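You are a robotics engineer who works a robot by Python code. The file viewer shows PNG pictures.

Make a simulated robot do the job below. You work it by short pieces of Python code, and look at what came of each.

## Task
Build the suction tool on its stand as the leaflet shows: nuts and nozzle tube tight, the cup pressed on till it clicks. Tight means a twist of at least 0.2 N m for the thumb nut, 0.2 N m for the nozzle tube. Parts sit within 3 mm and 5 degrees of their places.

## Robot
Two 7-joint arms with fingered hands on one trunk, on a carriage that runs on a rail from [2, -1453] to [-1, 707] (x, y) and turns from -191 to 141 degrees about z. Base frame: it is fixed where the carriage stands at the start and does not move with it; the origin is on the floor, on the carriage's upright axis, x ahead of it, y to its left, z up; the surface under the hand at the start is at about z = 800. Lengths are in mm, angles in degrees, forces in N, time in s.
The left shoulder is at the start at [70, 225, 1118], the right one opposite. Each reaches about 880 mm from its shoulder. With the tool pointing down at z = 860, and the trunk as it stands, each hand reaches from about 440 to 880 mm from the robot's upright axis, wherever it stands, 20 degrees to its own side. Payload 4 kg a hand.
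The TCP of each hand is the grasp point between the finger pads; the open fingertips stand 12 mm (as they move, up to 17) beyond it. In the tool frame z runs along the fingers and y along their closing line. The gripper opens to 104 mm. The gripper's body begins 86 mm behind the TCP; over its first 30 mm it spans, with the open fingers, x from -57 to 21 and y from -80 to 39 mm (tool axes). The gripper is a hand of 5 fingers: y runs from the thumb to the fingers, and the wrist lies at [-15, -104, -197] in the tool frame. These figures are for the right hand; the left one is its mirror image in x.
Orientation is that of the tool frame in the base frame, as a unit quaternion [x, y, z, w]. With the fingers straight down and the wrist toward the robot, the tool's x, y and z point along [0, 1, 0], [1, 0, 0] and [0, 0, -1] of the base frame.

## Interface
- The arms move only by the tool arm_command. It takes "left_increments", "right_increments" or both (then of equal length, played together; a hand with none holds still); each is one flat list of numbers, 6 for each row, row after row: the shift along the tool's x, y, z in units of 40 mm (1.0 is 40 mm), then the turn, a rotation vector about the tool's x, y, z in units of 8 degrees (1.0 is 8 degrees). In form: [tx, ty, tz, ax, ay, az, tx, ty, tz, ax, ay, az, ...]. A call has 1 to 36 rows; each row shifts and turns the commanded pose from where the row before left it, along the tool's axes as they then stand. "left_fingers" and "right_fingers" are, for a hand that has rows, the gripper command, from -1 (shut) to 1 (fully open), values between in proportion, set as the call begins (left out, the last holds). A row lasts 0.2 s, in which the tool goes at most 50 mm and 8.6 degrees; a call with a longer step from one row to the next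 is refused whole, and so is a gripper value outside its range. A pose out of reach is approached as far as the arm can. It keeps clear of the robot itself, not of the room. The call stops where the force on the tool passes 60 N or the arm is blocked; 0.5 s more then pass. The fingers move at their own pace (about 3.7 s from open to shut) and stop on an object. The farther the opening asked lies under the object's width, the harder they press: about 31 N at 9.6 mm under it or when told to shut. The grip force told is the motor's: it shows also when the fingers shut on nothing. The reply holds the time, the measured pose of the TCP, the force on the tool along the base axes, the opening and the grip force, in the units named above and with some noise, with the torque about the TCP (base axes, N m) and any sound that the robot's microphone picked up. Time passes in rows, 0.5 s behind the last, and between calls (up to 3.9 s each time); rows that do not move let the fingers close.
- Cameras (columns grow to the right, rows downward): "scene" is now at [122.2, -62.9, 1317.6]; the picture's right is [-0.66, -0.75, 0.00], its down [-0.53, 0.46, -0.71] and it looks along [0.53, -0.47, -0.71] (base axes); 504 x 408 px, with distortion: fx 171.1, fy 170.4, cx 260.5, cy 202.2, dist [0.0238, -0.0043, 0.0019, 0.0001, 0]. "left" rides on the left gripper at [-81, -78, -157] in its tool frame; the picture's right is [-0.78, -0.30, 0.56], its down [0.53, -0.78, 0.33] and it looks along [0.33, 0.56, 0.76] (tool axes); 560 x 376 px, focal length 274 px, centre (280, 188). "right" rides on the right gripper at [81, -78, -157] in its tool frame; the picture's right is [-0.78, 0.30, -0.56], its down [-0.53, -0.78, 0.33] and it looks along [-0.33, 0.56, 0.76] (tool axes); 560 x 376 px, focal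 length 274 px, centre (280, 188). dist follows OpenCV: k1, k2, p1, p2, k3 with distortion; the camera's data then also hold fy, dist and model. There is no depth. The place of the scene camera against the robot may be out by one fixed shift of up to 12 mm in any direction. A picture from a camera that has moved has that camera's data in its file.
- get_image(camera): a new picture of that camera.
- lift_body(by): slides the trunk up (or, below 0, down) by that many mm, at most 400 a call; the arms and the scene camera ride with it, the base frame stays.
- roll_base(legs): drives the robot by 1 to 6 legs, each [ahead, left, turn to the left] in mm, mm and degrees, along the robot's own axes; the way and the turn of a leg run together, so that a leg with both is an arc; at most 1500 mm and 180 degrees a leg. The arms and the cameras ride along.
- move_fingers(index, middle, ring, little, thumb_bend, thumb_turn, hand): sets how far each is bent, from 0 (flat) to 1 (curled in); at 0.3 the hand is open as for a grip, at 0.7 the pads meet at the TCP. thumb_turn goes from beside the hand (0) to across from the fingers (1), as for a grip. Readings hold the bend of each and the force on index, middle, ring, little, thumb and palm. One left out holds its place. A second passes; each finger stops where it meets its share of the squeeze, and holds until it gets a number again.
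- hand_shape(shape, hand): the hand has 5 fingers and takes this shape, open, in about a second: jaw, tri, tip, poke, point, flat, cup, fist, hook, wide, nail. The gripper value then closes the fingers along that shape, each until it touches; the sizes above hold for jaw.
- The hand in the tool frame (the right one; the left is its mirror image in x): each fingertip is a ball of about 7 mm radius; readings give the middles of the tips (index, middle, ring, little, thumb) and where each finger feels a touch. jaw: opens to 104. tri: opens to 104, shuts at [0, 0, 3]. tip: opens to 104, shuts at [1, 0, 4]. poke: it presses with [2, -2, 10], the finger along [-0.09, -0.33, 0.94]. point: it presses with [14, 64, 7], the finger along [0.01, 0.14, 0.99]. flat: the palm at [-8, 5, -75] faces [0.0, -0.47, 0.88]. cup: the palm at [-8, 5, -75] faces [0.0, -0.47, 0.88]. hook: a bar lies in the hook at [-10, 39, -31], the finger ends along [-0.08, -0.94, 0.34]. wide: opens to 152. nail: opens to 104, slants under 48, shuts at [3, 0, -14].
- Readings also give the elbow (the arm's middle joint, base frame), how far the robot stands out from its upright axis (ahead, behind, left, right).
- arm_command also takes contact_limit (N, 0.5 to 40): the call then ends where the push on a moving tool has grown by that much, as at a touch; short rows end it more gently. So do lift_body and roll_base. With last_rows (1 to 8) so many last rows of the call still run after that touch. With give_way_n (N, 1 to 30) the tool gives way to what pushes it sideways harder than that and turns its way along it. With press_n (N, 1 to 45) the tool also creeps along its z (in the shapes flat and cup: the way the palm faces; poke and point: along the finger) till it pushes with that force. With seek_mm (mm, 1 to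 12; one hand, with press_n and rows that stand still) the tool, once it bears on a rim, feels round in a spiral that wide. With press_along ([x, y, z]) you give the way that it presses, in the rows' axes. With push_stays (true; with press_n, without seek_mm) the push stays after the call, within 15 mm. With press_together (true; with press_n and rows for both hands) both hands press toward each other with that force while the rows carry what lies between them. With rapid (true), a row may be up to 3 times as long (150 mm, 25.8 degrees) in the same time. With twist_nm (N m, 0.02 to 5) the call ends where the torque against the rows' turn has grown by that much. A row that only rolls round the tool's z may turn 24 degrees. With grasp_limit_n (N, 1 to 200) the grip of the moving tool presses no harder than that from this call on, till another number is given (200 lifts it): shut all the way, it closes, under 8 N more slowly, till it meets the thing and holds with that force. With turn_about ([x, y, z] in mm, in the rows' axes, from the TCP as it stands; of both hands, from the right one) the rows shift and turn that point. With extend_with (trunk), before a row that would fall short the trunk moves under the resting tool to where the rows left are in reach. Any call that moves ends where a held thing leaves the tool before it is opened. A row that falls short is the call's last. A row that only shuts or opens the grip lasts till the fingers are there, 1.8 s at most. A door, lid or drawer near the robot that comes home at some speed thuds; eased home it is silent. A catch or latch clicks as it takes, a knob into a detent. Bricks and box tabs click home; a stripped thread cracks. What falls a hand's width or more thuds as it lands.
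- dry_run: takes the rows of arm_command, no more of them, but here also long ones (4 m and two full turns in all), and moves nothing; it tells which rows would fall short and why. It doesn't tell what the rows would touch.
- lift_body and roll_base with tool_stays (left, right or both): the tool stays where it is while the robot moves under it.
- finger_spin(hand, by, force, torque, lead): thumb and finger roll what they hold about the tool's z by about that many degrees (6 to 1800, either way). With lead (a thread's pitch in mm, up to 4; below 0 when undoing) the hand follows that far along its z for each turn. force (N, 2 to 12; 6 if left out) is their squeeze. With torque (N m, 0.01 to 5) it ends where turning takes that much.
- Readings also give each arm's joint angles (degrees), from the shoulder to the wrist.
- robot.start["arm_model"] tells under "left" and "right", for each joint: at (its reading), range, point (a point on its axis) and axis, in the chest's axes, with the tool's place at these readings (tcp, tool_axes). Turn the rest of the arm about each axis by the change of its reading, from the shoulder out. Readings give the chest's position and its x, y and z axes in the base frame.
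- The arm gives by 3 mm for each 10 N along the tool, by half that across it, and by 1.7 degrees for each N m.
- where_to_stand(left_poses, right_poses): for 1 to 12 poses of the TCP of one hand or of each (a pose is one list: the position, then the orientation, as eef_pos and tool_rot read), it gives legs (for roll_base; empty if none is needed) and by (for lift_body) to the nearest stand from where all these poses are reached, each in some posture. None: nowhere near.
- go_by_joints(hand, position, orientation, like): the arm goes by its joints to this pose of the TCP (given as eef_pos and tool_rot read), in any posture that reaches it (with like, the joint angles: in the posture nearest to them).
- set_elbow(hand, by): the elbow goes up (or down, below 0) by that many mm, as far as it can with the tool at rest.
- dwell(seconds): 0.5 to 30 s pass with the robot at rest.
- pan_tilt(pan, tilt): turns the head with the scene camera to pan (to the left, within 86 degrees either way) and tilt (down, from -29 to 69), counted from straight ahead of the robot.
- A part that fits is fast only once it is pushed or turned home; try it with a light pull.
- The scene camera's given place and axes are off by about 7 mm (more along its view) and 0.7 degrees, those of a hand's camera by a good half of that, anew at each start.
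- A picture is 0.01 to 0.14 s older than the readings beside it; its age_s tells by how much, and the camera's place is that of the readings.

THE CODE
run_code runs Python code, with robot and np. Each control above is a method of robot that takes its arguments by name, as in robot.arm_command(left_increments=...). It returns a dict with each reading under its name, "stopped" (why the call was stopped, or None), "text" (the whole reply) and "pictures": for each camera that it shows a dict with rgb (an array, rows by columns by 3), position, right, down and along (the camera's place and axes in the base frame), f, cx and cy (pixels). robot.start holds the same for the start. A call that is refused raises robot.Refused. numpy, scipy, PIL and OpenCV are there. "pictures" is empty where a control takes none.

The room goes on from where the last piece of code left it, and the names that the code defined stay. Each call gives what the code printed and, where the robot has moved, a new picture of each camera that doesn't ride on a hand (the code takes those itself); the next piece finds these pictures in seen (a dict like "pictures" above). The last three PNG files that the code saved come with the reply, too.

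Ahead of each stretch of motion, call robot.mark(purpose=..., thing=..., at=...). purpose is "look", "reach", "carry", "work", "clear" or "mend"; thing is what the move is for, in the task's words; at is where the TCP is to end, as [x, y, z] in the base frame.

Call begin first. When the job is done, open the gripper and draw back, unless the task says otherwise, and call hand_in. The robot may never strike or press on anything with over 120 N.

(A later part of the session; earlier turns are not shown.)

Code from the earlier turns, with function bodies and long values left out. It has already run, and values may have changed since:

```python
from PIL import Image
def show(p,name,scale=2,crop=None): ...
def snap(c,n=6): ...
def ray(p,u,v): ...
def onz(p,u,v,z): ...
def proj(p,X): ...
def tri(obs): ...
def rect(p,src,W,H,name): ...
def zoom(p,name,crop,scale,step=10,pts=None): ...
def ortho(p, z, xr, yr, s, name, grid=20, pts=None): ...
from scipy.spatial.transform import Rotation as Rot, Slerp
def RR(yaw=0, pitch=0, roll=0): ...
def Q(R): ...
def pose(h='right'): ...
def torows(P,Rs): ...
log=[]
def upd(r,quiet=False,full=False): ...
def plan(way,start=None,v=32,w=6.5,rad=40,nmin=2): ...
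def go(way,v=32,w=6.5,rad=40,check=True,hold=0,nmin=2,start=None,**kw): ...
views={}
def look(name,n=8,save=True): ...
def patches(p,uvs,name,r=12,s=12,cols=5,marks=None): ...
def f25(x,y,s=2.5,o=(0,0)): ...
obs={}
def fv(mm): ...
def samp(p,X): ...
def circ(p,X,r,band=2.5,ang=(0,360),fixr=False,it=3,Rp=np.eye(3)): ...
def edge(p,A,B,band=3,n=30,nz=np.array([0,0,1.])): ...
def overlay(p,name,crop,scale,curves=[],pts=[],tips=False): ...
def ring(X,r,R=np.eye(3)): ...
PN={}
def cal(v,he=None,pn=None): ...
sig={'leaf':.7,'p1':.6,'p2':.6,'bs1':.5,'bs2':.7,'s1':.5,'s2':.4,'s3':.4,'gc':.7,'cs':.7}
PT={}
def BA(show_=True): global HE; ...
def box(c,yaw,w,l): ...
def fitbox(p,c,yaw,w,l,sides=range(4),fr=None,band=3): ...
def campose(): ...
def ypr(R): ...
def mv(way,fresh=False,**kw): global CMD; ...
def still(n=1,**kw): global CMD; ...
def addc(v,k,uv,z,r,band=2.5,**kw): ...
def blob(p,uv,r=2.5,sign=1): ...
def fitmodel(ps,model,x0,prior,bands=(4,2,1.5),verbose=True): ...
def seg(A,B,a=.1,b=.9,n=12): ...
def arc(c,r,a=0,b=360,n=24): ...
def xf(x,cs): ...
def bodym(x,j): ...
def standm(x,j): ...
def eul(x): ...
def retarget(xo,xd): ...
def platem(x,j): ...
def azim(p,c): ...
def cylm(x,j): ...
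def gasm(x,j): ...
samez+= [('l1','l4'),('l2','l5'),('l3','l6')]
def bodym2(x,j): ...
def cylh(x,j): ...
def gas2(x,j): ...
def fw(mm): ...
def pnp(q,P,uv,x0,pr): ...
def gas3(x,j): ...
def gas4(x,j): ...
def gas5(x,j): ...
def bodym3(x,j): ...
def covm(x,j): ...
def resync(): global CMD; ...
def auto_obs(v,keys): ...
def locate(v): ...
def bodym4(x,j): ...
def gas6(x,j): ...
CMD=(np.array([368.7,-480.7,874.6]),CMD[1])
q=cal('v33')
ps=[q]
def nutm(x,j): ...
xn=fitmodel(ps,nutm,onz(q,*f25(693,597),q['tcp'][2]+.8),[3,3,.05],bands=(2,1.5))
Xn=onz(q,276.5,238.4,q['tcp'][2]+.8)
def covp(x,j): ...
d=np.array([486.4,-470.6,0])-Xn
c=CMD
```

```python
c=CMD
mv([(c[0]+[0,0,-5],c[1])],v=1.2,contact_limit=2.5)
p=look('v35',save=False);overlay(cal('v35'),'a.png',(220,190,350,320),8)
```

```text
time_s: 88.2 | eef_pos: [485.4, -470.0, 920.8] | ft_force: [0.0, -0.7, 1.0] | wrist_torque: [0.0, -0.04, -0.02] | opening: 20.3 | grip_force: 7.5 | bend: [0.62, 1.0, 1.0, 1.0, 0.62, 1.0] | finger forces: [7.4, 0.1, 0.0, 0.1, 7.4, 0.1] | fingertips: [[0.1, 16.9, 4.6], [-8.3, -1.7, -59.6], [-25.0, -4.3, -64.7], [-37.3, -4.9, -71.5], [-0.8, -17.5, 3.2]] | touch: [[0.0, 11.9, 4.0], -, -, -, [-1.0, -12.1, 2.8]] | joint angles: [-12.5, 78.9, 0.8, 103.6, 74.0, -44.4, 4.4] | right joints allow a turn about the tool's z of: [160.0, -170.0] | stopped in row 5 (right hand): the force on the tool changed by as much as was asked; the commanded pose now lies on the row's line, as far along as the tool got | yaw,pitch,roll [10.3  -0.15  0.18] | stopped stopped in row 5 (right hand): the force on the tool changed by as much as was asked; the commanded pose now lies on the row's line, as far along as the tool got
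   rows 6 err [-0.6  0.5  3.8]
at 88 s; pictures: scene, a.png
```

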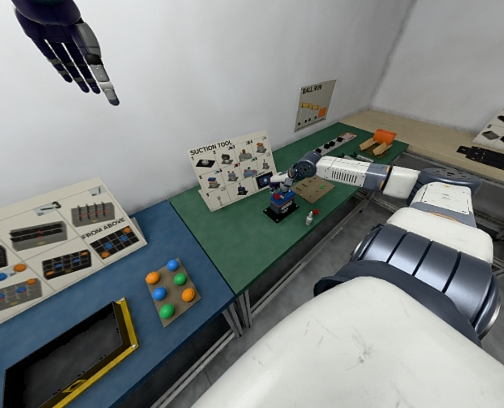

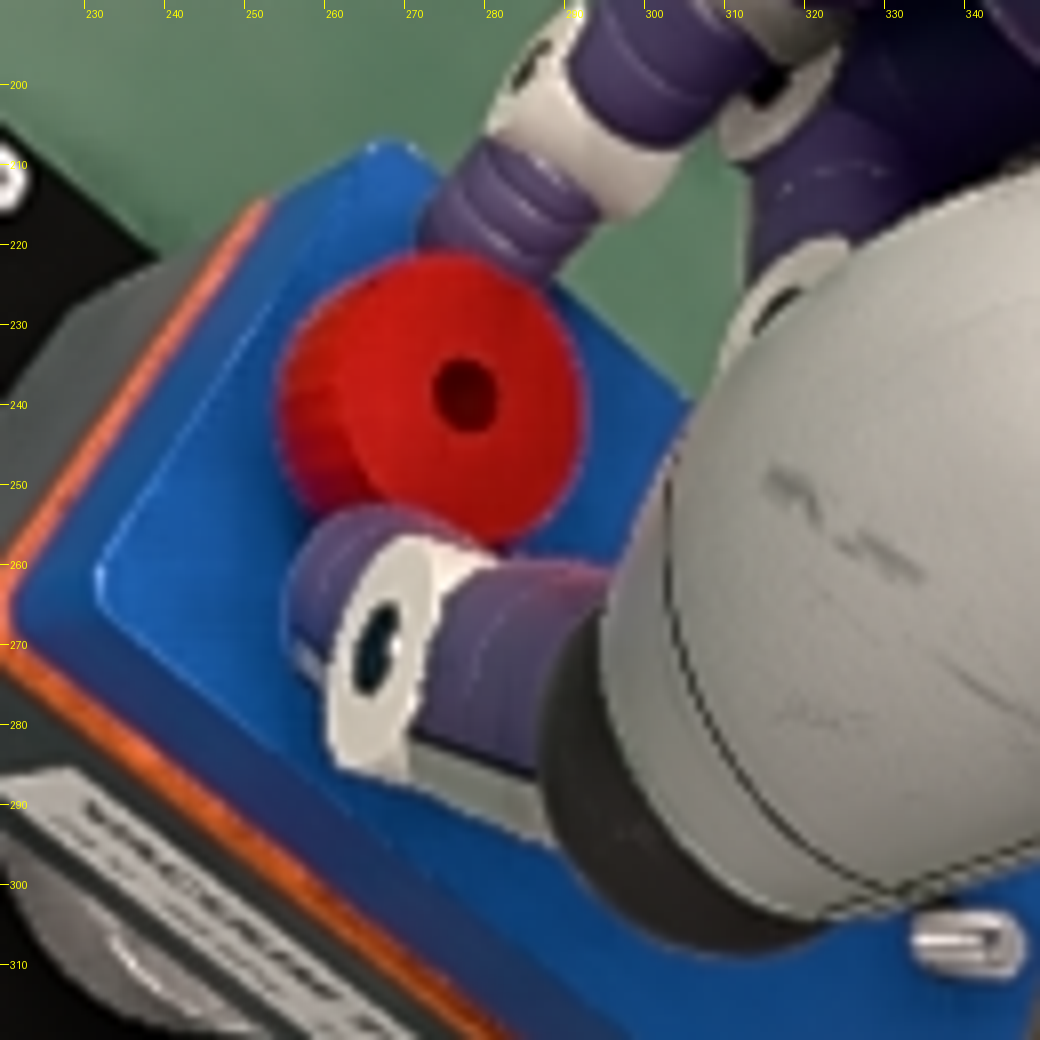

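```python
robot.mark(purpose='work',thing='first thumb nut',at=[486,-470,917])
r=upd(robot.finger_spin(hand='right',by=1800,lead=1.0,torque=0.3));CMD=None
p=look('v36',save=False);overlay(cal('v36'),'a.png',(220,190,350,320),8)
```

```text
time_s: 175.1 | eef_pos: [485.9, -475.4, 913.4] | ft_force: [0.6, -1.1, 2.7] | mean force: [-2.88, -0.75, 3.12] | wrist_torque: [-0.12, -0.05, 0.01] | opening: 57.3 | grip_force: 0.0 | bend: [0.45, 0.93, 0.95, 0.97, 0.5, 1.0] | finger forces: [2.9, 0.0, 0.1, 0.0, 0.0, 0.0] | fingertips: [[0.0, 39.7, 3.0], [-9.2, -4.4, -46.8], [-25.4, -7.7, -56.1], [-36.9, -7.7, -63.2], [-0.3, -33.0, 3.0]] | touch: [[2.7, 42.5, 10.5], -, -, -, -] | joint angles: [13.1, 50.1, -9.9, 108.7, 16.0, -103.2, 79.5] | fingers rolled: 1364.0 | strokes: 31 | yaw,pitch,roll [-68.21  -0.11   0.02] | stopped None
at 175 s; pictures: scene, a.png
```

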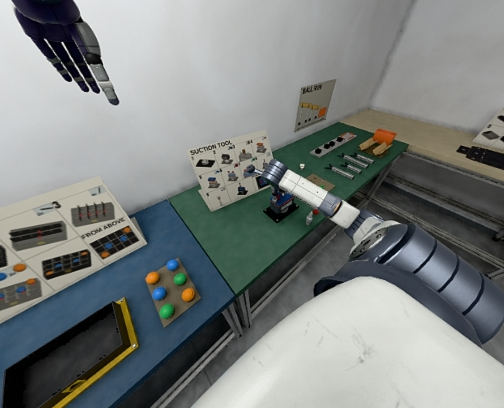

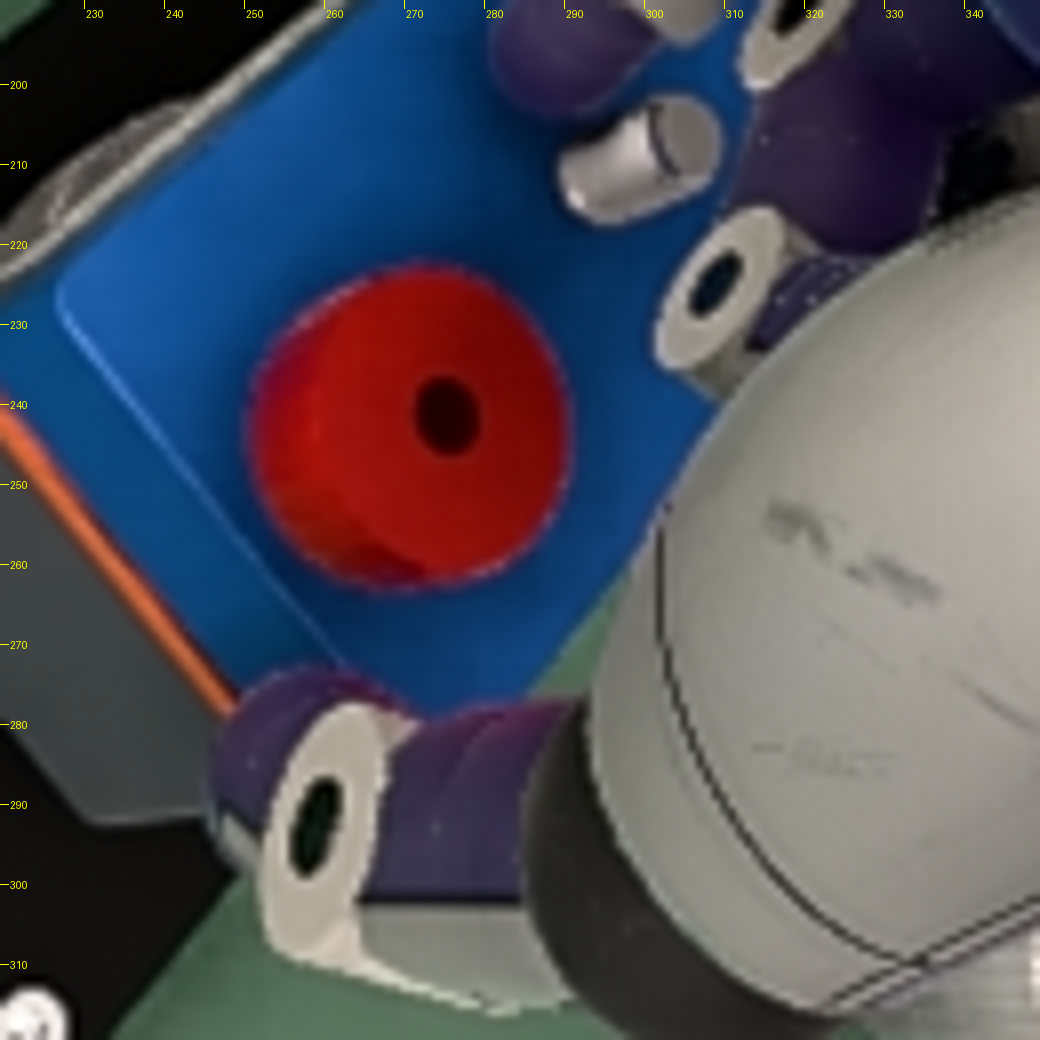

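```python
print([l for l in r['text'].split('\n') if not l.startswith('left')]);print([k for k in r if not k.startswith(('left','right'))])
show(p,'v.png',2.5)
q=cal('v36');print(q['tcp'],campose()[0])
o,dd=ray(q,275.4,241.3)
for z in (916,918,920,922):print(z,onz(q,275.4,241.3,z))
```

```text
['time_s: 175.1', 'right_eef_pos: [485.9, -475.4, 913.4]', 'right_tool_rot: [0.982, 0.189, 0.0, -0.001]', 'right_ft_force: [0.6, -1.1, 2.7]', 'right_mean force: [-2.88, -0.75, 3.12]', 'right_wrist_torque: [-0.12, -0.05, 0.01]', 'right_opening: 57.3', 'right_grip_force: 0.0', 'right_shape: tip', 'right_bend: [0.45, 0.93, 0.95, 0.97, 0.5, 1.0]', 'right_finger forces: [2.9, 0.0, 0.1, 0.0, 0.0, 0.0]', 'right_fingertips: [[0.0, 39.7, 3.0], [-9.2, -4.4, -46.8], [-25.4, -7.7, -56.1], [-36.9, -7.7, -63.2], [-0.3, -33.0, 3.0]]', 'right_touch: [[2.7, 42.5, 10.5], -, -, -, -]', 'right_joint angles: [13.1, 50.1, -9.9, 108.7, 16.0, -103.2, 79.5]', 'right_elbow: [140.3, -482.5, 1025.5]', 'trunk travel left (down, up): [-733.0, 207.0]', 'robot x, y, heading: [-2.3, 2.1, 0.1]', 'stands out: [695.0, 228.0, 927.0, 1673.0]', 'chest position: [0.2, 0.7, 1237.4]', 'chest axes: [[1.0, 0.0, 0.0001], [0.0, 1.0, -0.0002], [-0.0001, 0.0002, 1.0]]', 'head pan, tilt: [-41.1, 44.9]', 'fingers rolled: 1364.0', 'strokes: 31']
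['stopped', 'text', 'time_s', 'trunk travel left (down, up)', 'robot x, y, heading', 'stands out', 'chest position', 'chest axes', 'head pan, tilt', 'fingers rolled', 'strokes', 'pictures']
[ 485.9 -475.4  913.4] [ 485.09359496 -476.0010196   913.83288602]
916 [ 486.02598796 -472.99024738  916.        ]
918 [ 486.60928592 -471.73223209  918.        ]
920 [ 487.19258389 -470.47421679  920.        ]
922 [ 487.77588186 -469.21620149  922.        ]
at 175 s; pictures: v.png
```

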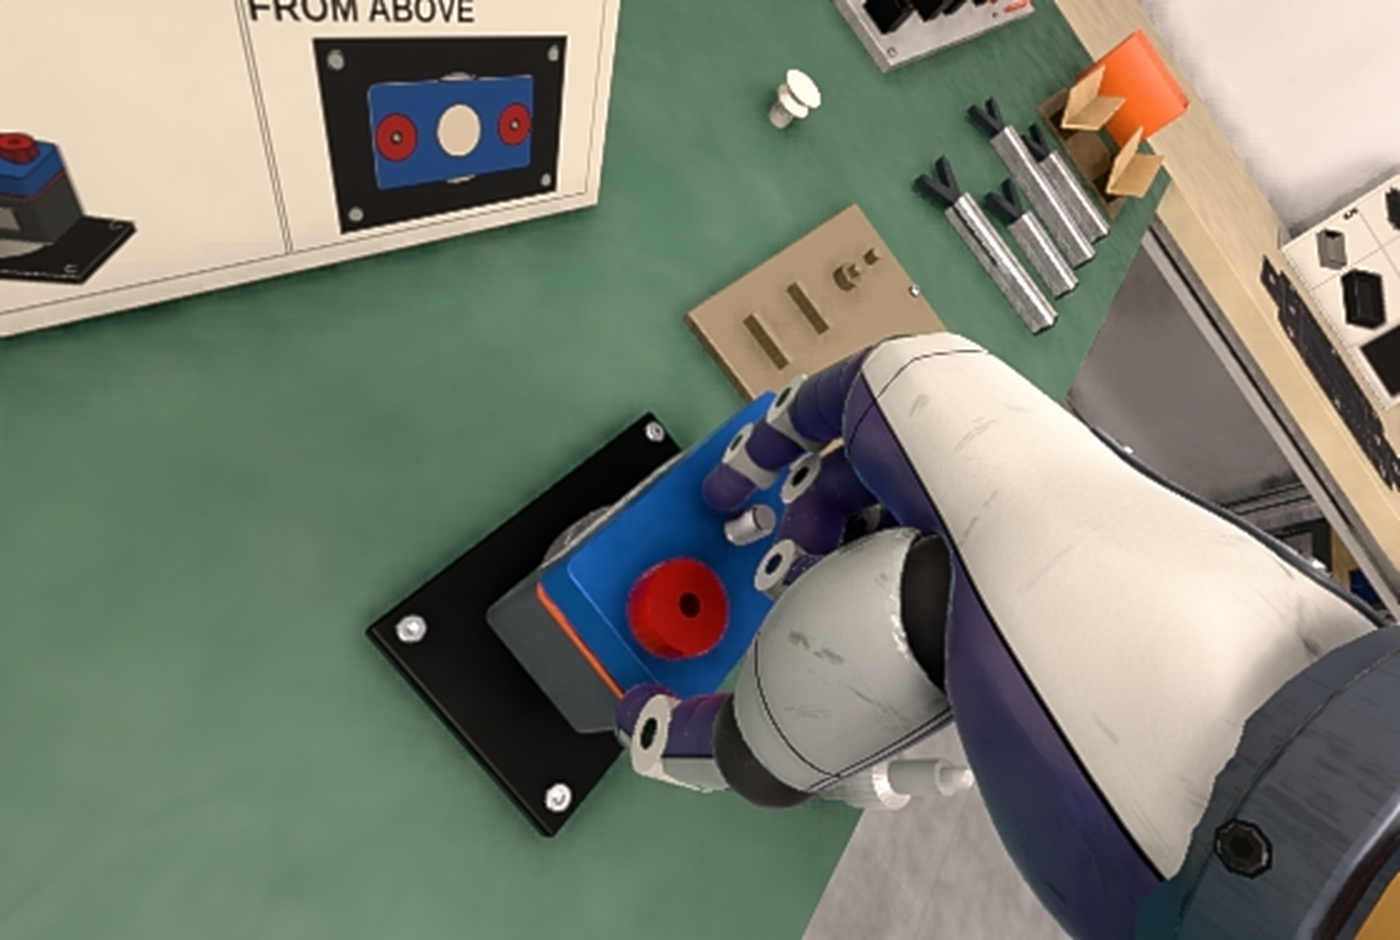

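```python
auto_obs('v36',['l1','l2','l3','l4','l5','l6']);obs['v36'].update(s1=f25(412,628),s2=f25(655.5,430),s3=f25(559.5,797))
q=locate('v36')
def ztop(q,uv,xy):
    o,d=ray(q,*uv);s=((np.array(xy[:2])-o[:2])@d[:2])/(d[:2]@d[:2]);return (o+s*d).round(2)
print(ztop(q,(275.4,241.3),PT['t1']),q['tcp'])
resync()
mv([([486.3,-472.5,918],RR(-62)),([486.6,-470.9,917.5],RR(40))],v=3,w=7,rad=2,right_fingers=fv(37))
p=look('v37',save=False);q=cal('v37');overlay(q,'a.png',(220,190,350,320),8,tips=True)
```

```text
locate [ 0.2   0.67 -0.29  0.01 -0.04 -0.04] 0.66
[ 486.86 -470.96  917.87] [ 486.10328345 -474.72847196  913.11073104]
time_s: 179.8 | eef_pos: [488.1, -470.9, 916.8] | ft_force: [-0.1, 0.1, -0.8] | wrist_torque: [-0.02, 0.04, -0.01] | opening: 35.9 | grip_force: 0.0 | bend: [0.55, 0.93, 0.95, 0.96, 0.56, 1.0] | finger forces: [0.1, 0.0, 0.0, 0.0, 0.1, 0.0] | fingertips: [[-0.5, 26.0, 4.1], [-9.2, -4.4, -46.8], [-24.4, -6.7, -55.1], [-36.2, -8.5, -61.1], [0.2, -27.2, 3.0]] | joint angles: [3.5, 69.4, -3.6, 90.8, 94.5, -62.2, -44.1] | right joints allow a turn about the tool's z of: [190.0, -140.0] | yaw,pitch,roll [40.05  0.11  0.3 ] | stopped None
   rows 19 err [ 1.5  0.  -0.7]
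at 180 s; pictures: scene, a.png
```

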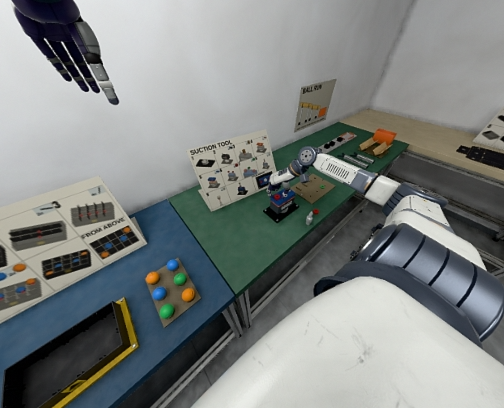

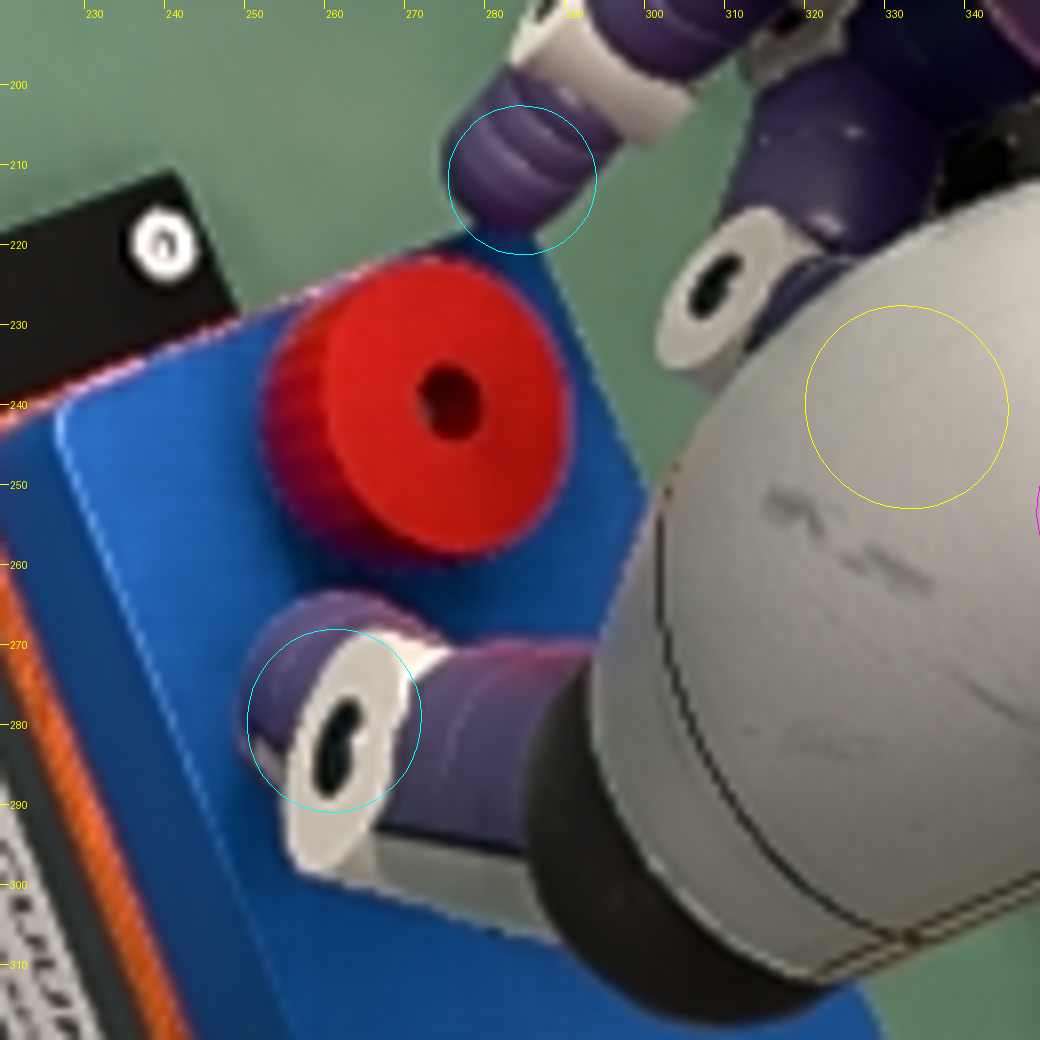

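```python
still(1,right_fingers=fv(10),grasp_limit_n=22)
def twist(deg,step=4,**kw):
    global CMD
    n=int(round(abs(deg)/step));r=upd(robot.arm_command(right_increments=[0,0,0,0,0,deg/n/8]*n,**kw))
    if r['stopped'] is None and CMD is not None and 'press_n' not in kw: CMD=(CMD[0],CMD[1]@Rot.from_euler('z',deg,degrees=True).as_matrix())
    else: CMD=None
    return r
twist(96,4,twist_nm=0.3)
p=look('v38',save=False);q=cal('v38');overlay(q,'a.png',(220,190,350,320),8,tips=True)
```

```text
time_s: 180.9 | eef_pos: [486.9, -470.4, 914.8] | ft_force: [0.3, 1.0, -0.9] | mean force: [0.2, 0.09, 0.46] | wrist_torque: [0.02, -0.03, 0.02] | opening: 18.4 | grip_force: 22.0 | bend: [0.63, 0.96, 0.98, 0.99, 0.62, 1.0] | finger forces: [21.5, 0.0, 0.0, 0.0, 20.9, 0.0] | fingertips: [[0.7, 15.1, 4.2], [-9.2, -2.8, -51.1], [-24.5, -6.9, -59.2], [-36.8, -8.7, -66.2], [0.2, -18.0, 2.1]] | touch: [[1.0, 12.0, 4.0], -, -, -, [-0.2, -14.0, 2.7]] | joint angles: [3.2, 69.4, -3.5, 91.0, 94.4, -61.9, -44.0] | right joints allow a turn about the tool's z of: [190.0, -140.0] | yaw,pitch,roll [40.05  0.06  0.15] | stopped None
time_s: 187.0 | eef_pos: [490.4, -468.4, 921.4] | ft_force: [-0.3, 2.3, -0.1] | wrist_torque: [0.0, 0.02, -0.06] | opening: 8.9 | grip_force: 0.2 | bend: [0.63, 0.93, 0.95, 0.96, 0.68, 1.0] | finger forces: [0.0, 0.0, 0.0, 0.0, 1.9, 0.0] | fingertips: [[0.7, 14.1, 4.8], [-9.2, -2.9, -47.3], [-24.8, -6.7, -56.4], [-36.0, -7.7, -62.5], [-3.9, -21.0, 5.3]] | touch: [-, -, -, -, [-6.1, -14.8, 4.6]] | joint angles: [0.2, 63.7, -3.7, 112.9, 33.7, -75.3, 58.1] | right joints allow a turn about the tool's z of: [120.0, -210.0] | stopped in row 19 (right hand): the held thing left the tool; the commanded pose is now the measured one | yaw,pitch,roll [-33.39   0.33   0.86] |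 stopped stopped in row 19 (right hand): the held thing left the tool; the commanded pose is now the measured one
at 187 s; pictures: scene, a.png
```

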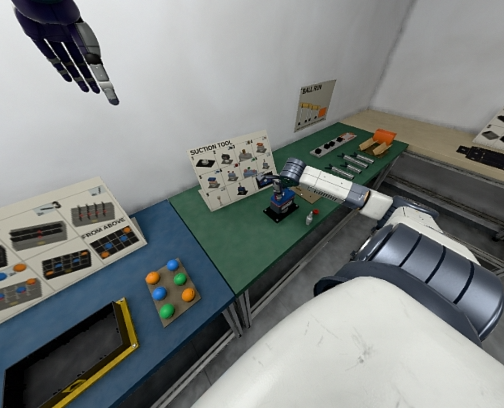

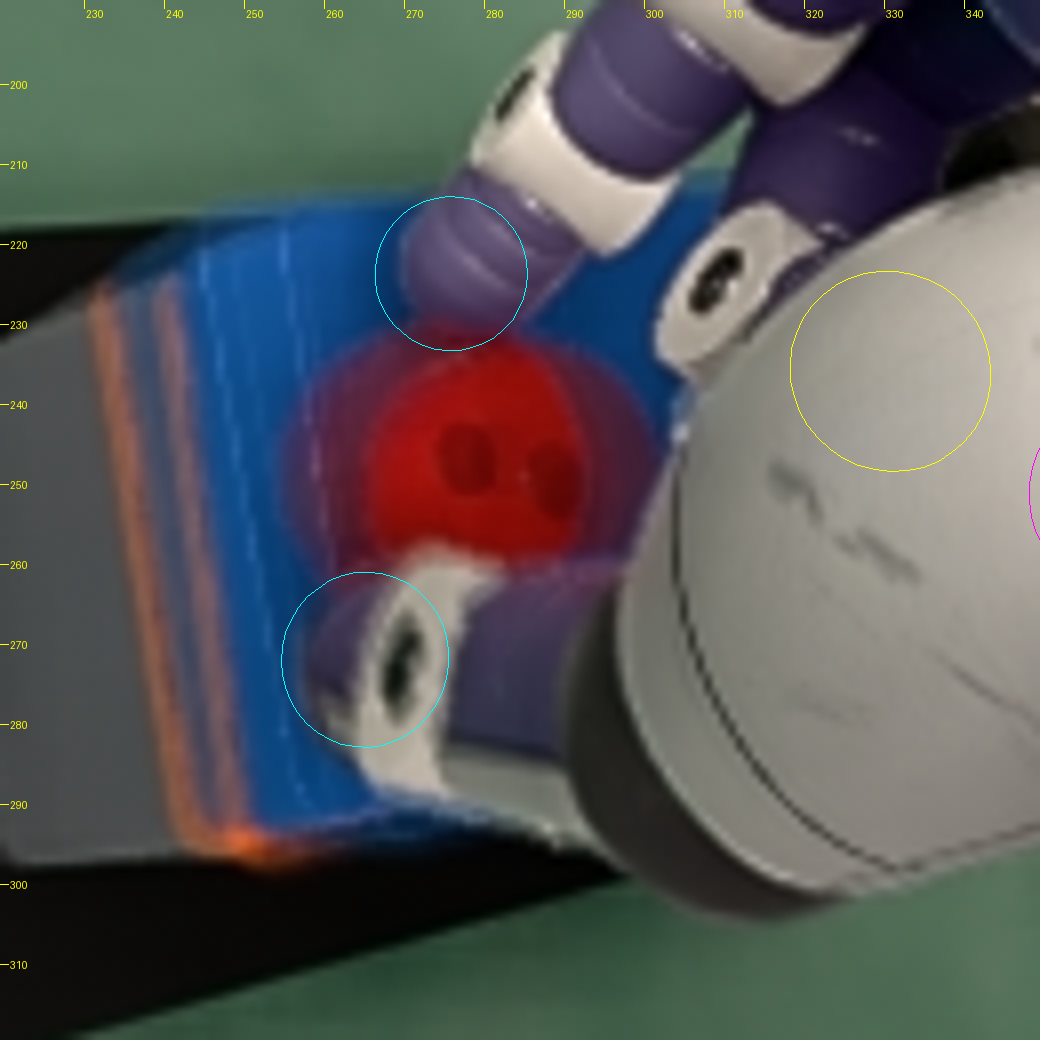

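```python
p=look('v39');print(campose()[0],ypr(campose()[1]))
```

```text
[ 489.01194142 -470.10422354  922.22592152] [-33.39   0.42   0.75]
at 187 s; pictures: v.png
```

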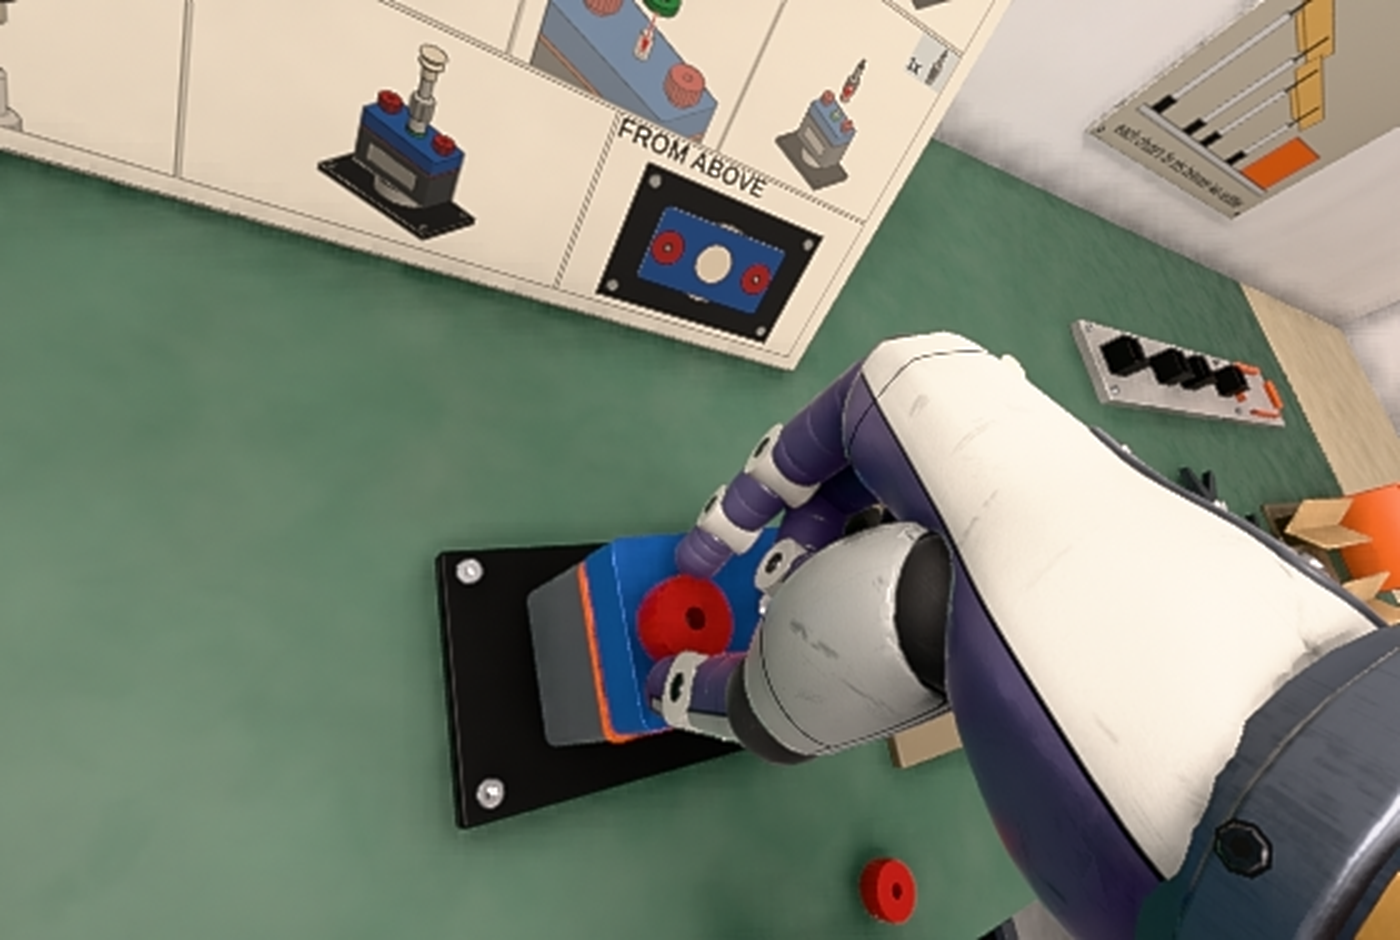

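```python
for l in log[-5:]: print(l['time_s'],l['left_eef_pos'],l['chest position'],l['chest axes'],l['robot x, y, heading'],l['right_eef_pos'],l['right_elbow'])
AM=robot.start['arm_model']['right']
def fk(j):
    R=np.eye(3);t=np.zeros(3)
    for i in range(7):
        Ri=Rot.from_rotvec(np.array(AM['axis'][i])*np.radians(j[i]-AM['at'][i])).as_matrix();pt=np.array(AM['point'][i])
        t=t+R@(pt-Ri@pt);R=R@Ri
    return R@np.array(AM['tcp'])+t,R@np.array(AM['tool_axes']).T
for l in log[-14:]: print(l['time_s'],(fk(l['right_joint angles'])[0]+[0,0,1238]).round(1),l['right_eef_pos'])
ims=[robot.get_image(camera='right')['pictures']['right'] for i in range(10)];print([a['age_s'] for a in ims])
ims.sort(key=lambda a:a['age_s'])
Image.fromarray(np.concatenate([ims[0]['rgb'][150:350,160:380],ims[-1]['rgb'][150:350,160:380],views['v38']['rgb'][150:350,160:380]],1)).resize((1650,500),Image.LANCZOS).save('a.png')
```

```text
88.2 [619.2, -82.1, 1342.4] [0.1, 0.0, 1239.1] [[1.0, 0.0, 0.0002], [0.0, 1.0, 0.0], [-0.0002, 0.0, 1.0]] [-2.3, 2.1, 0.1] [485.4, -470.0, 920.8] [75.9, -557.8, 1170.3]
175.1 [619.2, -82.1, 1342.5] [0.2, 0.7, 1237.4] [[1.0, 0.0, 0.0001], [0.0, 1.0, -0.0002], [-0.0001, 0.0002, 1.0]] [-2.3, 2.1, 0.1] [485.9, -475.4, 913.4] [140.3, -482.5, 1025.5]
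179.8 [619.5, -82.2, 1342.3] [-0.3, -0.1, 1237.7] [[1.0, 0.0, -0.0001], [0.0, 1.0, 0.0], [0.0001, 0.0, 1.0]] [-2.3, 2.1, 0.1] [488.1, -470.9, 916.8] [99.2, -542.0, 1117.8]
180.9 [619.5, -82.5, 1342.3] [-0.4, -0.4, 1237.7] [[1.0, 0.0, 0.0], [0.0, 1.0, 0.0003], [0.0, -0.0003, 1.0]] [-2.3, 2.1, 0.1] [486.9, -470.4, 914.8] [99.2, -542.0, 1117.8]
187.0 [619.7, -81.2, 1343.4] [1.2, 0.6, 1238.5] [[1.0, -0.0003, -0.0001], [0.0003, 1.0, -0.0006], [0.0001, 0.0006, 1.0]] [-2.3, 2.1, 0.1] [490.4, -468.4, 921.4] [88.2, -529.4, 1087.3]
72.6 [ 488.4 -511.   895.6] [487.9, -511.6, 896.4]
73.3 [ 489.5 -510.9  895.4] [488.2, -511.5, 895.9]
75.4 [ 489.5 -510.9  896.4] [488.4, -511.9, 896.5]
77.7 [ 368.  -481.1  874.7] [368.3, -480.8, 873.8]
78.6 [ 367.9 -481.1  874.9] [368.5, -480.6, 874.3]
81.0 [ 369.8 -485.8  815.6] [369.0, -486.6, 815.8]
82.3 [ 370.  -485.1  816. ] [368.9, -486.6, 815.9]
85.0 [ 486.5 -471.   928.5] [486.0, -471.2, 929.8]
86.7 [ 485.8 -471.2  920.2] [486.3, -470.6, 921.4]
88.2 [ 486.5 -471.   918.9] [485.4, -470.0, 920.8]
175.1 [ 485.9 -476.4  911.6] [485.9, -475.4, 913.4]
179.8 [ 487.7 -470.6  916.9] [488.1, -470.9, 916.8]
180.9 [ 487.5 -470.   916.1] [486.9, -470.4, 914.8]
187.0 [ 490.6 -468.4  920.5] [490.4, -468.4, 921.4]
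[0.022, 0.022, 0.022, 0.022, 0.022, 0.022, 0.022, 0.022, 0.022, 0.022]
at 187 s; pictures: a.png
```

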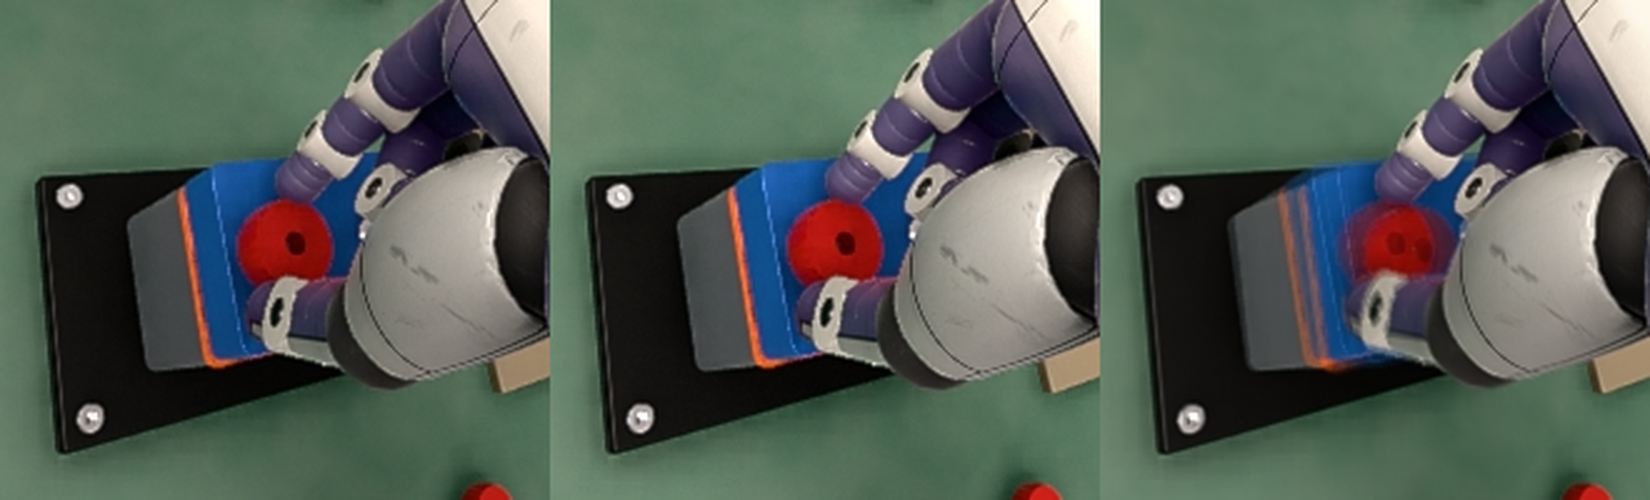

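```python
auto_obs('v39',['l1','l2','l3','l4','l5','l6']);obs['v39'].update(s1=f25(470,570),s3=f25(491.5,793.5))
q=locate('v39');print(q['tcp'])
def asm(c=(486.15,-511.9),yaw=-.75):
    return [box([*c,z],yaw,56,110) for z in (831,879,882,902)]
overlay(q,'a.png',(170,180,330,335),7,asm()+[ring([486.7,-470.9,917.7],12.7)])
```

```text
locate [ 0.68  0.96 -0.12  0.01 -0.06 -0.01] 0.48
[ 491.08190581 -467.4355402   921.28314327]
at 187 s; pictures: a.png
```

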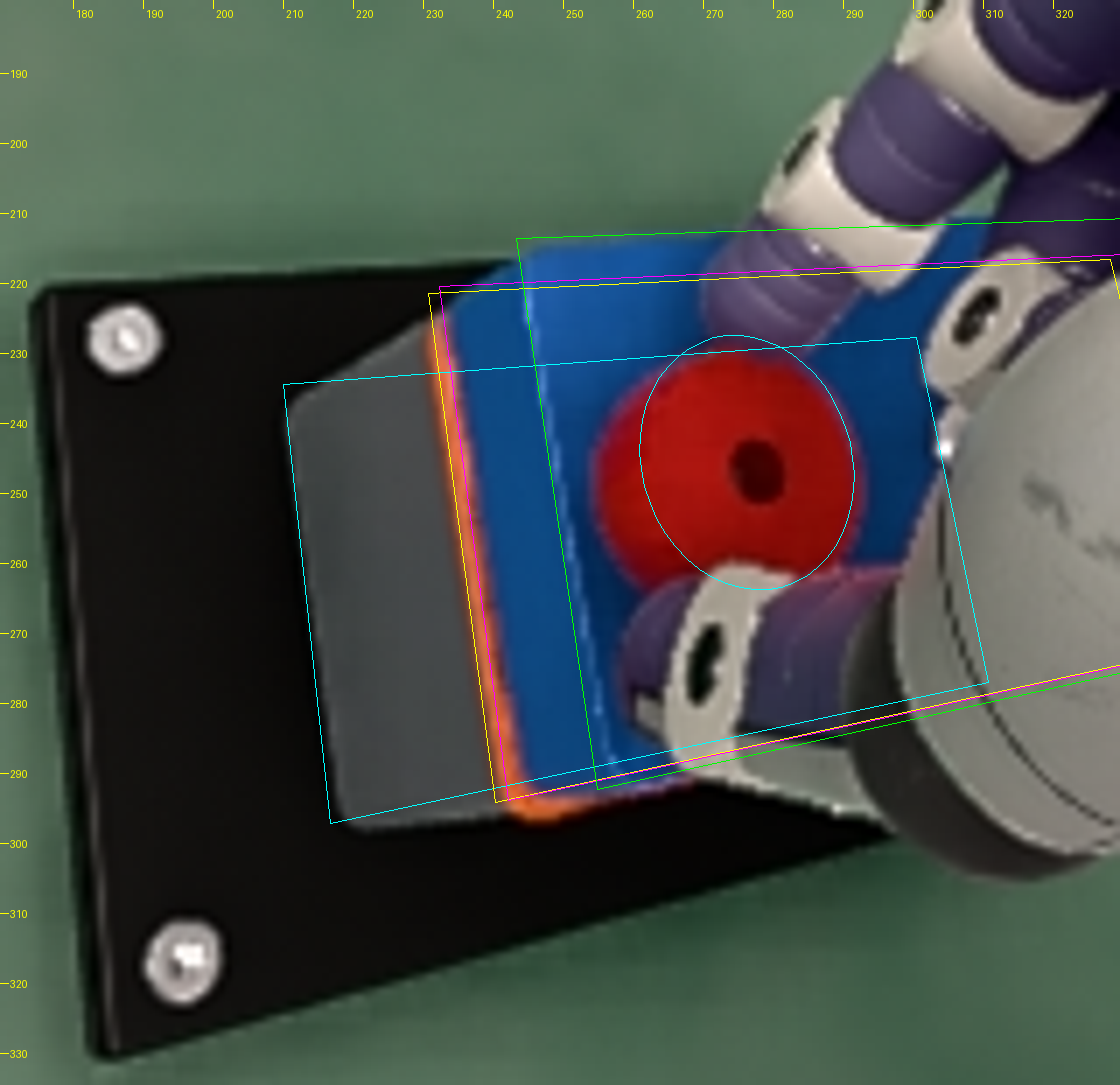

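```python
robot.mark(purpose='clear',thing='first thumb nut',at=[489,-470,950])
still(1,right_fingers=fv(40),grasp_limit_n=8)
resync()
robot.mark(purpose='reach',thing='second thumb nut',at=[360,-623,815])
mv([([489,-470,955],RR(-30)),([366,-618,935],RR(-15)),([360.4,-623.2,850],RR(-12))],v=30,rad=30)
p=look('v40')
```

```text
time_s: 188.1 | eef_pos: [489.8, -470.9, 920.4] | ft_force: [0.5, -0.4, 0.7] | mean force: [-0.06, 0.65, 0.03] | wrist_torque: [0.0, 0.03, 0.01] | opening: 40.7 | grip_force: 0.1 | bend: [0.54, 0.93, 0.95, 0.96, 0.54, 1.0] | finger forces: [0.1, 0.0, 0.0, 0.1, 0.0, 0.0] | fingertips: [[-0.4, 26.6, 4.3], [-9.2, -2.9, -47.3], [-24.8, -6.7, -56.4], [-36.0, -7.7, -62.5], [0.4, -27.7, 3.0]] | joint angles: [0.1, 63.8, -3.7, 112.7, 33.8, -75.2, 57.7] | right joints allow a turn about the tool's z of: [120.0, -210.0] | yaw,pitch,roll [-33.28   0.23   0.66] | stopped None
time_s: 191.0 | eef_pos: [359.8, -620.9, 850.5] | ft_force: [-0.9, 0.4, 0.1] | wrist_torque: [0.02, 0.0, 0.03] | opening: 40.4 | grip_force: 0.1 | bend: [0.54, 0.93, 0.95, 0.96, 0.54, 1.0] | finger forces: [0.1, 0.1, 0.0, 0.0, 0.0, 0.1] | fingertips: [[-0.4, 26.6, 4.3], [-9.2, -2.9, -47.3], [-24.8, -6.7, -56.4], [-36.0, -7.7, -62.5], [0.4, -27.7, 3.0]] | joint angles: [-37.7, 51.0, 39.4, 95.8, 65.0, -51.3, -8.1] | right joints allow a turn about the tool's z of: [110.0, -160.0] | yaw,pitch,roll [-12.34   0.05   0.25] | stopped None
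   rows 13 err [-0.6  2.3  0.5]
at 191 s; pictures: scene, v.png
```

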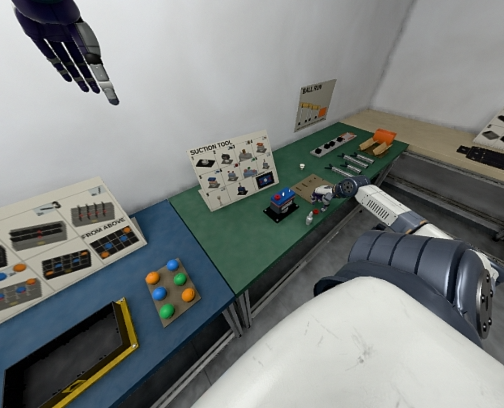

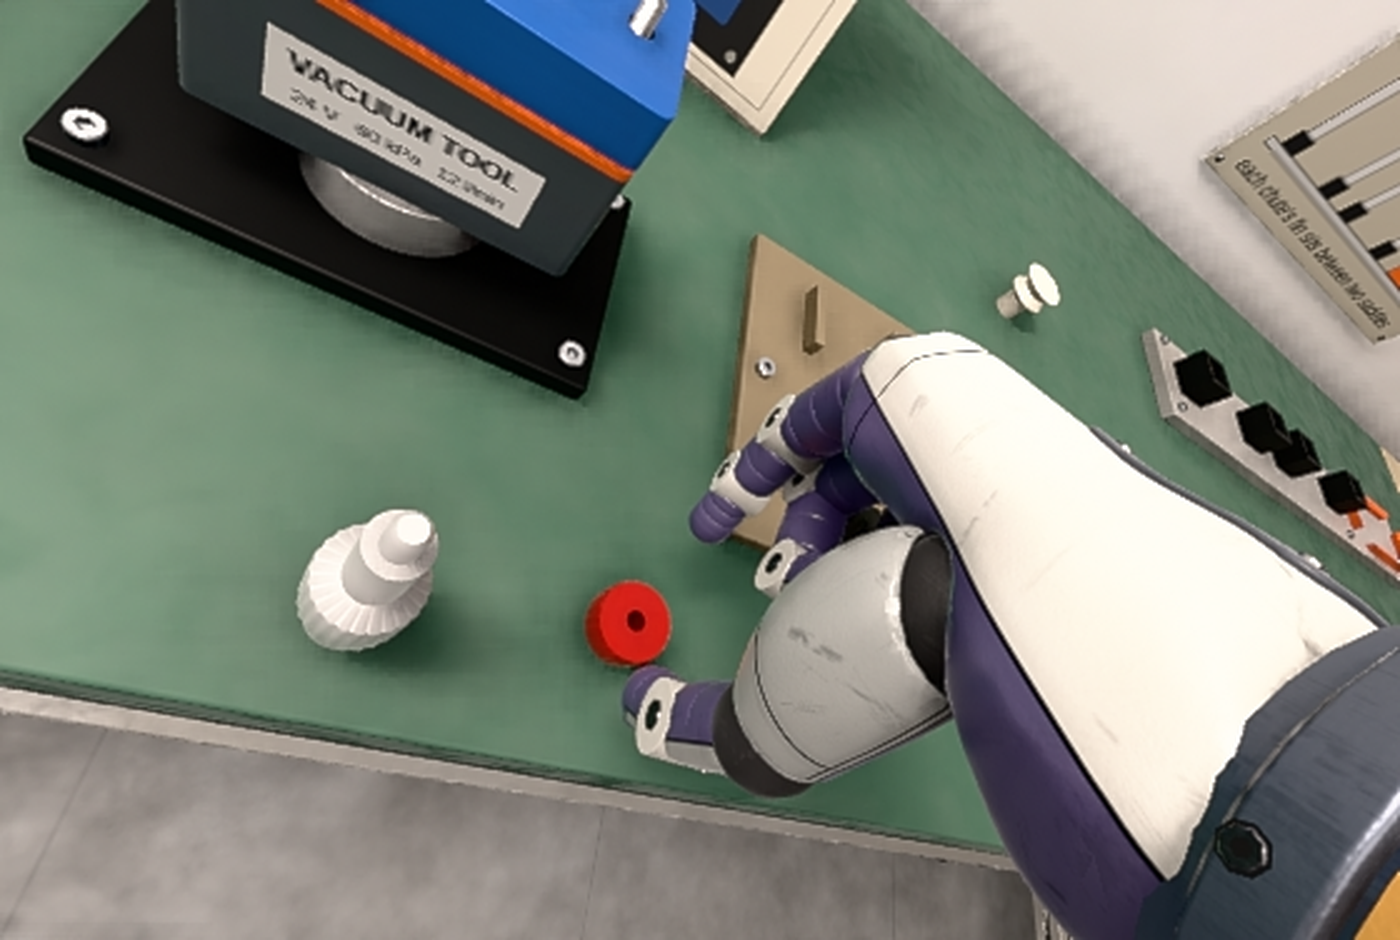

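```python
obs['v40']=dict(s3=f25(85,123),s4=f25(573,352),bd1=f25(766.5,367),l5=f25(729,57),n2=f25(636,620),tt=f25(415,528),cup=f25(1044,285))
obs['v36']['cup']=f25(803.5,88);obs['v15']['cup']=f25(1029,298);obs['v3']['cup']=f25(1241,363);obs['v39']['n2']=f25(897,890);sig['cup']=.5
BA(False);print(PN['v40'].round(2),[(k,PT[k].round(1)) for k in ['n2','tt','cup','t2']])
q=cal('v40');print(q['tcp'],campose()[0])
resync();CMD=((q['tcp']*2+CMD[0])/3,CMD[1])
mv([([*PT['n2'][:2],815],RR(-12))],v=12)
p=look('v41',save=False);q=cal('v41');ps=[q]
xn=fitmodel(ps,lambda x,j:[arc(x[:3],12.7,-130,70),arc(x[:3],3.2)],[*PT['n2']],[3,3,.05],bands=(4,3,1.5));e=q['R'].T@(xn-q['tcp']);print(e)
assert abs(e[0])<1.8 and abs(e[1])<2.5
still(1,right_fingers=fv(14),grasp_limit_n=8)
p=look('v42',save=False)
robot.mark(purpose='carry',thing='second thumb nut',at=[486,-553,921])
mv([([372,-620,900],RR(-10)),([450,-575,950],RR(0)),([485.4,-552.9,948],RR(5)),([485.4,-552.9,931],RR(5))],v=28,rad=30)
p=look('v43')
```

```text
HE [-1.47  1.04  0.59 -0.17  0.24  0.13] [0.3  0.33 0.87 0.05 0.05 0.06] cost 101.6
[-0.88  0.28  0.59  0.04 -0.14 -0.02] [('n2', array([ 360.5, -622.8,  817. ])), ('tt', array([ 345.3, -543.9,  880.3])), ('cup', array([ 649.5, -869.6,  830.9])), ('t2', array([ 485.5, -553. ,  911.8]))]
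[ 358.92195826 -620.62085714  851.091203  ] [ 360.68881329 -622.76954612  850.38906295]
time_s: 192.4 | eef_pos: [361.8, -624.6, 812.3] | ft_force: [-0.5, 0.4, -0.6] | wrist_torque: [-0.03, 0.02, 0.0] | opening: 40.4 | grip_force: 0.1 | bend: [0.54, 0.93, 0.95, 0.96, 0.54, 1.0] | finger forces: [0.1, 0.1, 0.1, 0.1, 0.0, 0.1] | fingertips: [[-0.4, 26.6, 4.3], [-9.2, -2.9, -47.3], [-24.8, -6.7, -56.4], [-36.0, -7.7, -62.5], [0.4, -27.7, 3.0]] | joint angles: [-34.6, 50.1, 33.7, 91.3, 64.3, -47.3, -11.0] | right joints allow a turn about the tool's z of: [230.0, -150.0] | yaw,pitch,roll [-11.77  -0.23  -0.11] | stopped None
   rows 5 err [ 1.3 -1.8 -2.7]
fit [ 360.99 -623.55  817.02] sd [0.11 0.13 0.05] med 0.23 n 50
[ 0.85767924 -1.02819876 -4.71281903]
time_s: 193.7 | eef_pos: [361.7, -624.6, 812.5] | ft_force: [-0.3, -0.1, -0.2] | mean force: [0.03, -0.05, 0.18] | wrist_torque: [-0.01, 0.0, 0.0] | opening: 17.1 | grip_force: 8.2 | bend: [0.62, 0.96, 0.99, 1.0, 0.62, 1.0] | finger forces: [8.0, 0.0, 0.1, 0.0, 7.9, 0.0] | fingertips: [[0.3, 15.4, 3.6], [-8.4, -2.6, -52.3], [-24.6, -7.6, -61.5], [-36.6, -6.8, -66.9], [0.7, -18.7, 3.7]] | touch: [[0.5, 11.9, 4.1], -, -, -, [0.5, -14.3, 3.4]] | joint angles: [-34.6, 50.1, 33.7, 91.3, 64.2, -47.3, -10.9] | right joints allow a turn about the tool's z of: [230.0, -150.0] | yaw,pitch,roll [-11.77  -0.23  -0.11] | stopped None
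time_s: 196.4 | eef_pos: [488.4, -552.9, 929.0] | ft_force: [-0.5, -0.8, 0.5] | wrist_torque: [-0.05, -0.02, 0.01] | opening: 17.9 | grip_force: 7.8 | bend: [0.62, 1.0, 1.0, 1.0, 0.62, 1.0] | finger forces: [8.3, 0.1, 0.0, 0.0, 8.3, 0.0] | fingertips: [[0.3, 15.4, 3.6], [-8.3, -1.9, -59.0], [-24.7, -5.2, -65.1], [-36.8, -5.4, -70.9], [0.7, -18.7, 3.7]] | touch: [[0.1, 11.4, 4.1], -, -, -, [0.2, -14.4, 2.6]] | joint angles: [-15.7, 75.8, 11.0, 92.3, 80.5, -48.9, -7.3] | right joints allow a turn about the tool's z of: [180.0, -150.0] | yaw,pitch,roll [ 4.94 -0.16  0.01] | stopped None
   rows 11 err [ 3.  0. -2.]
at 196 s; pictures: scene, v.png
```

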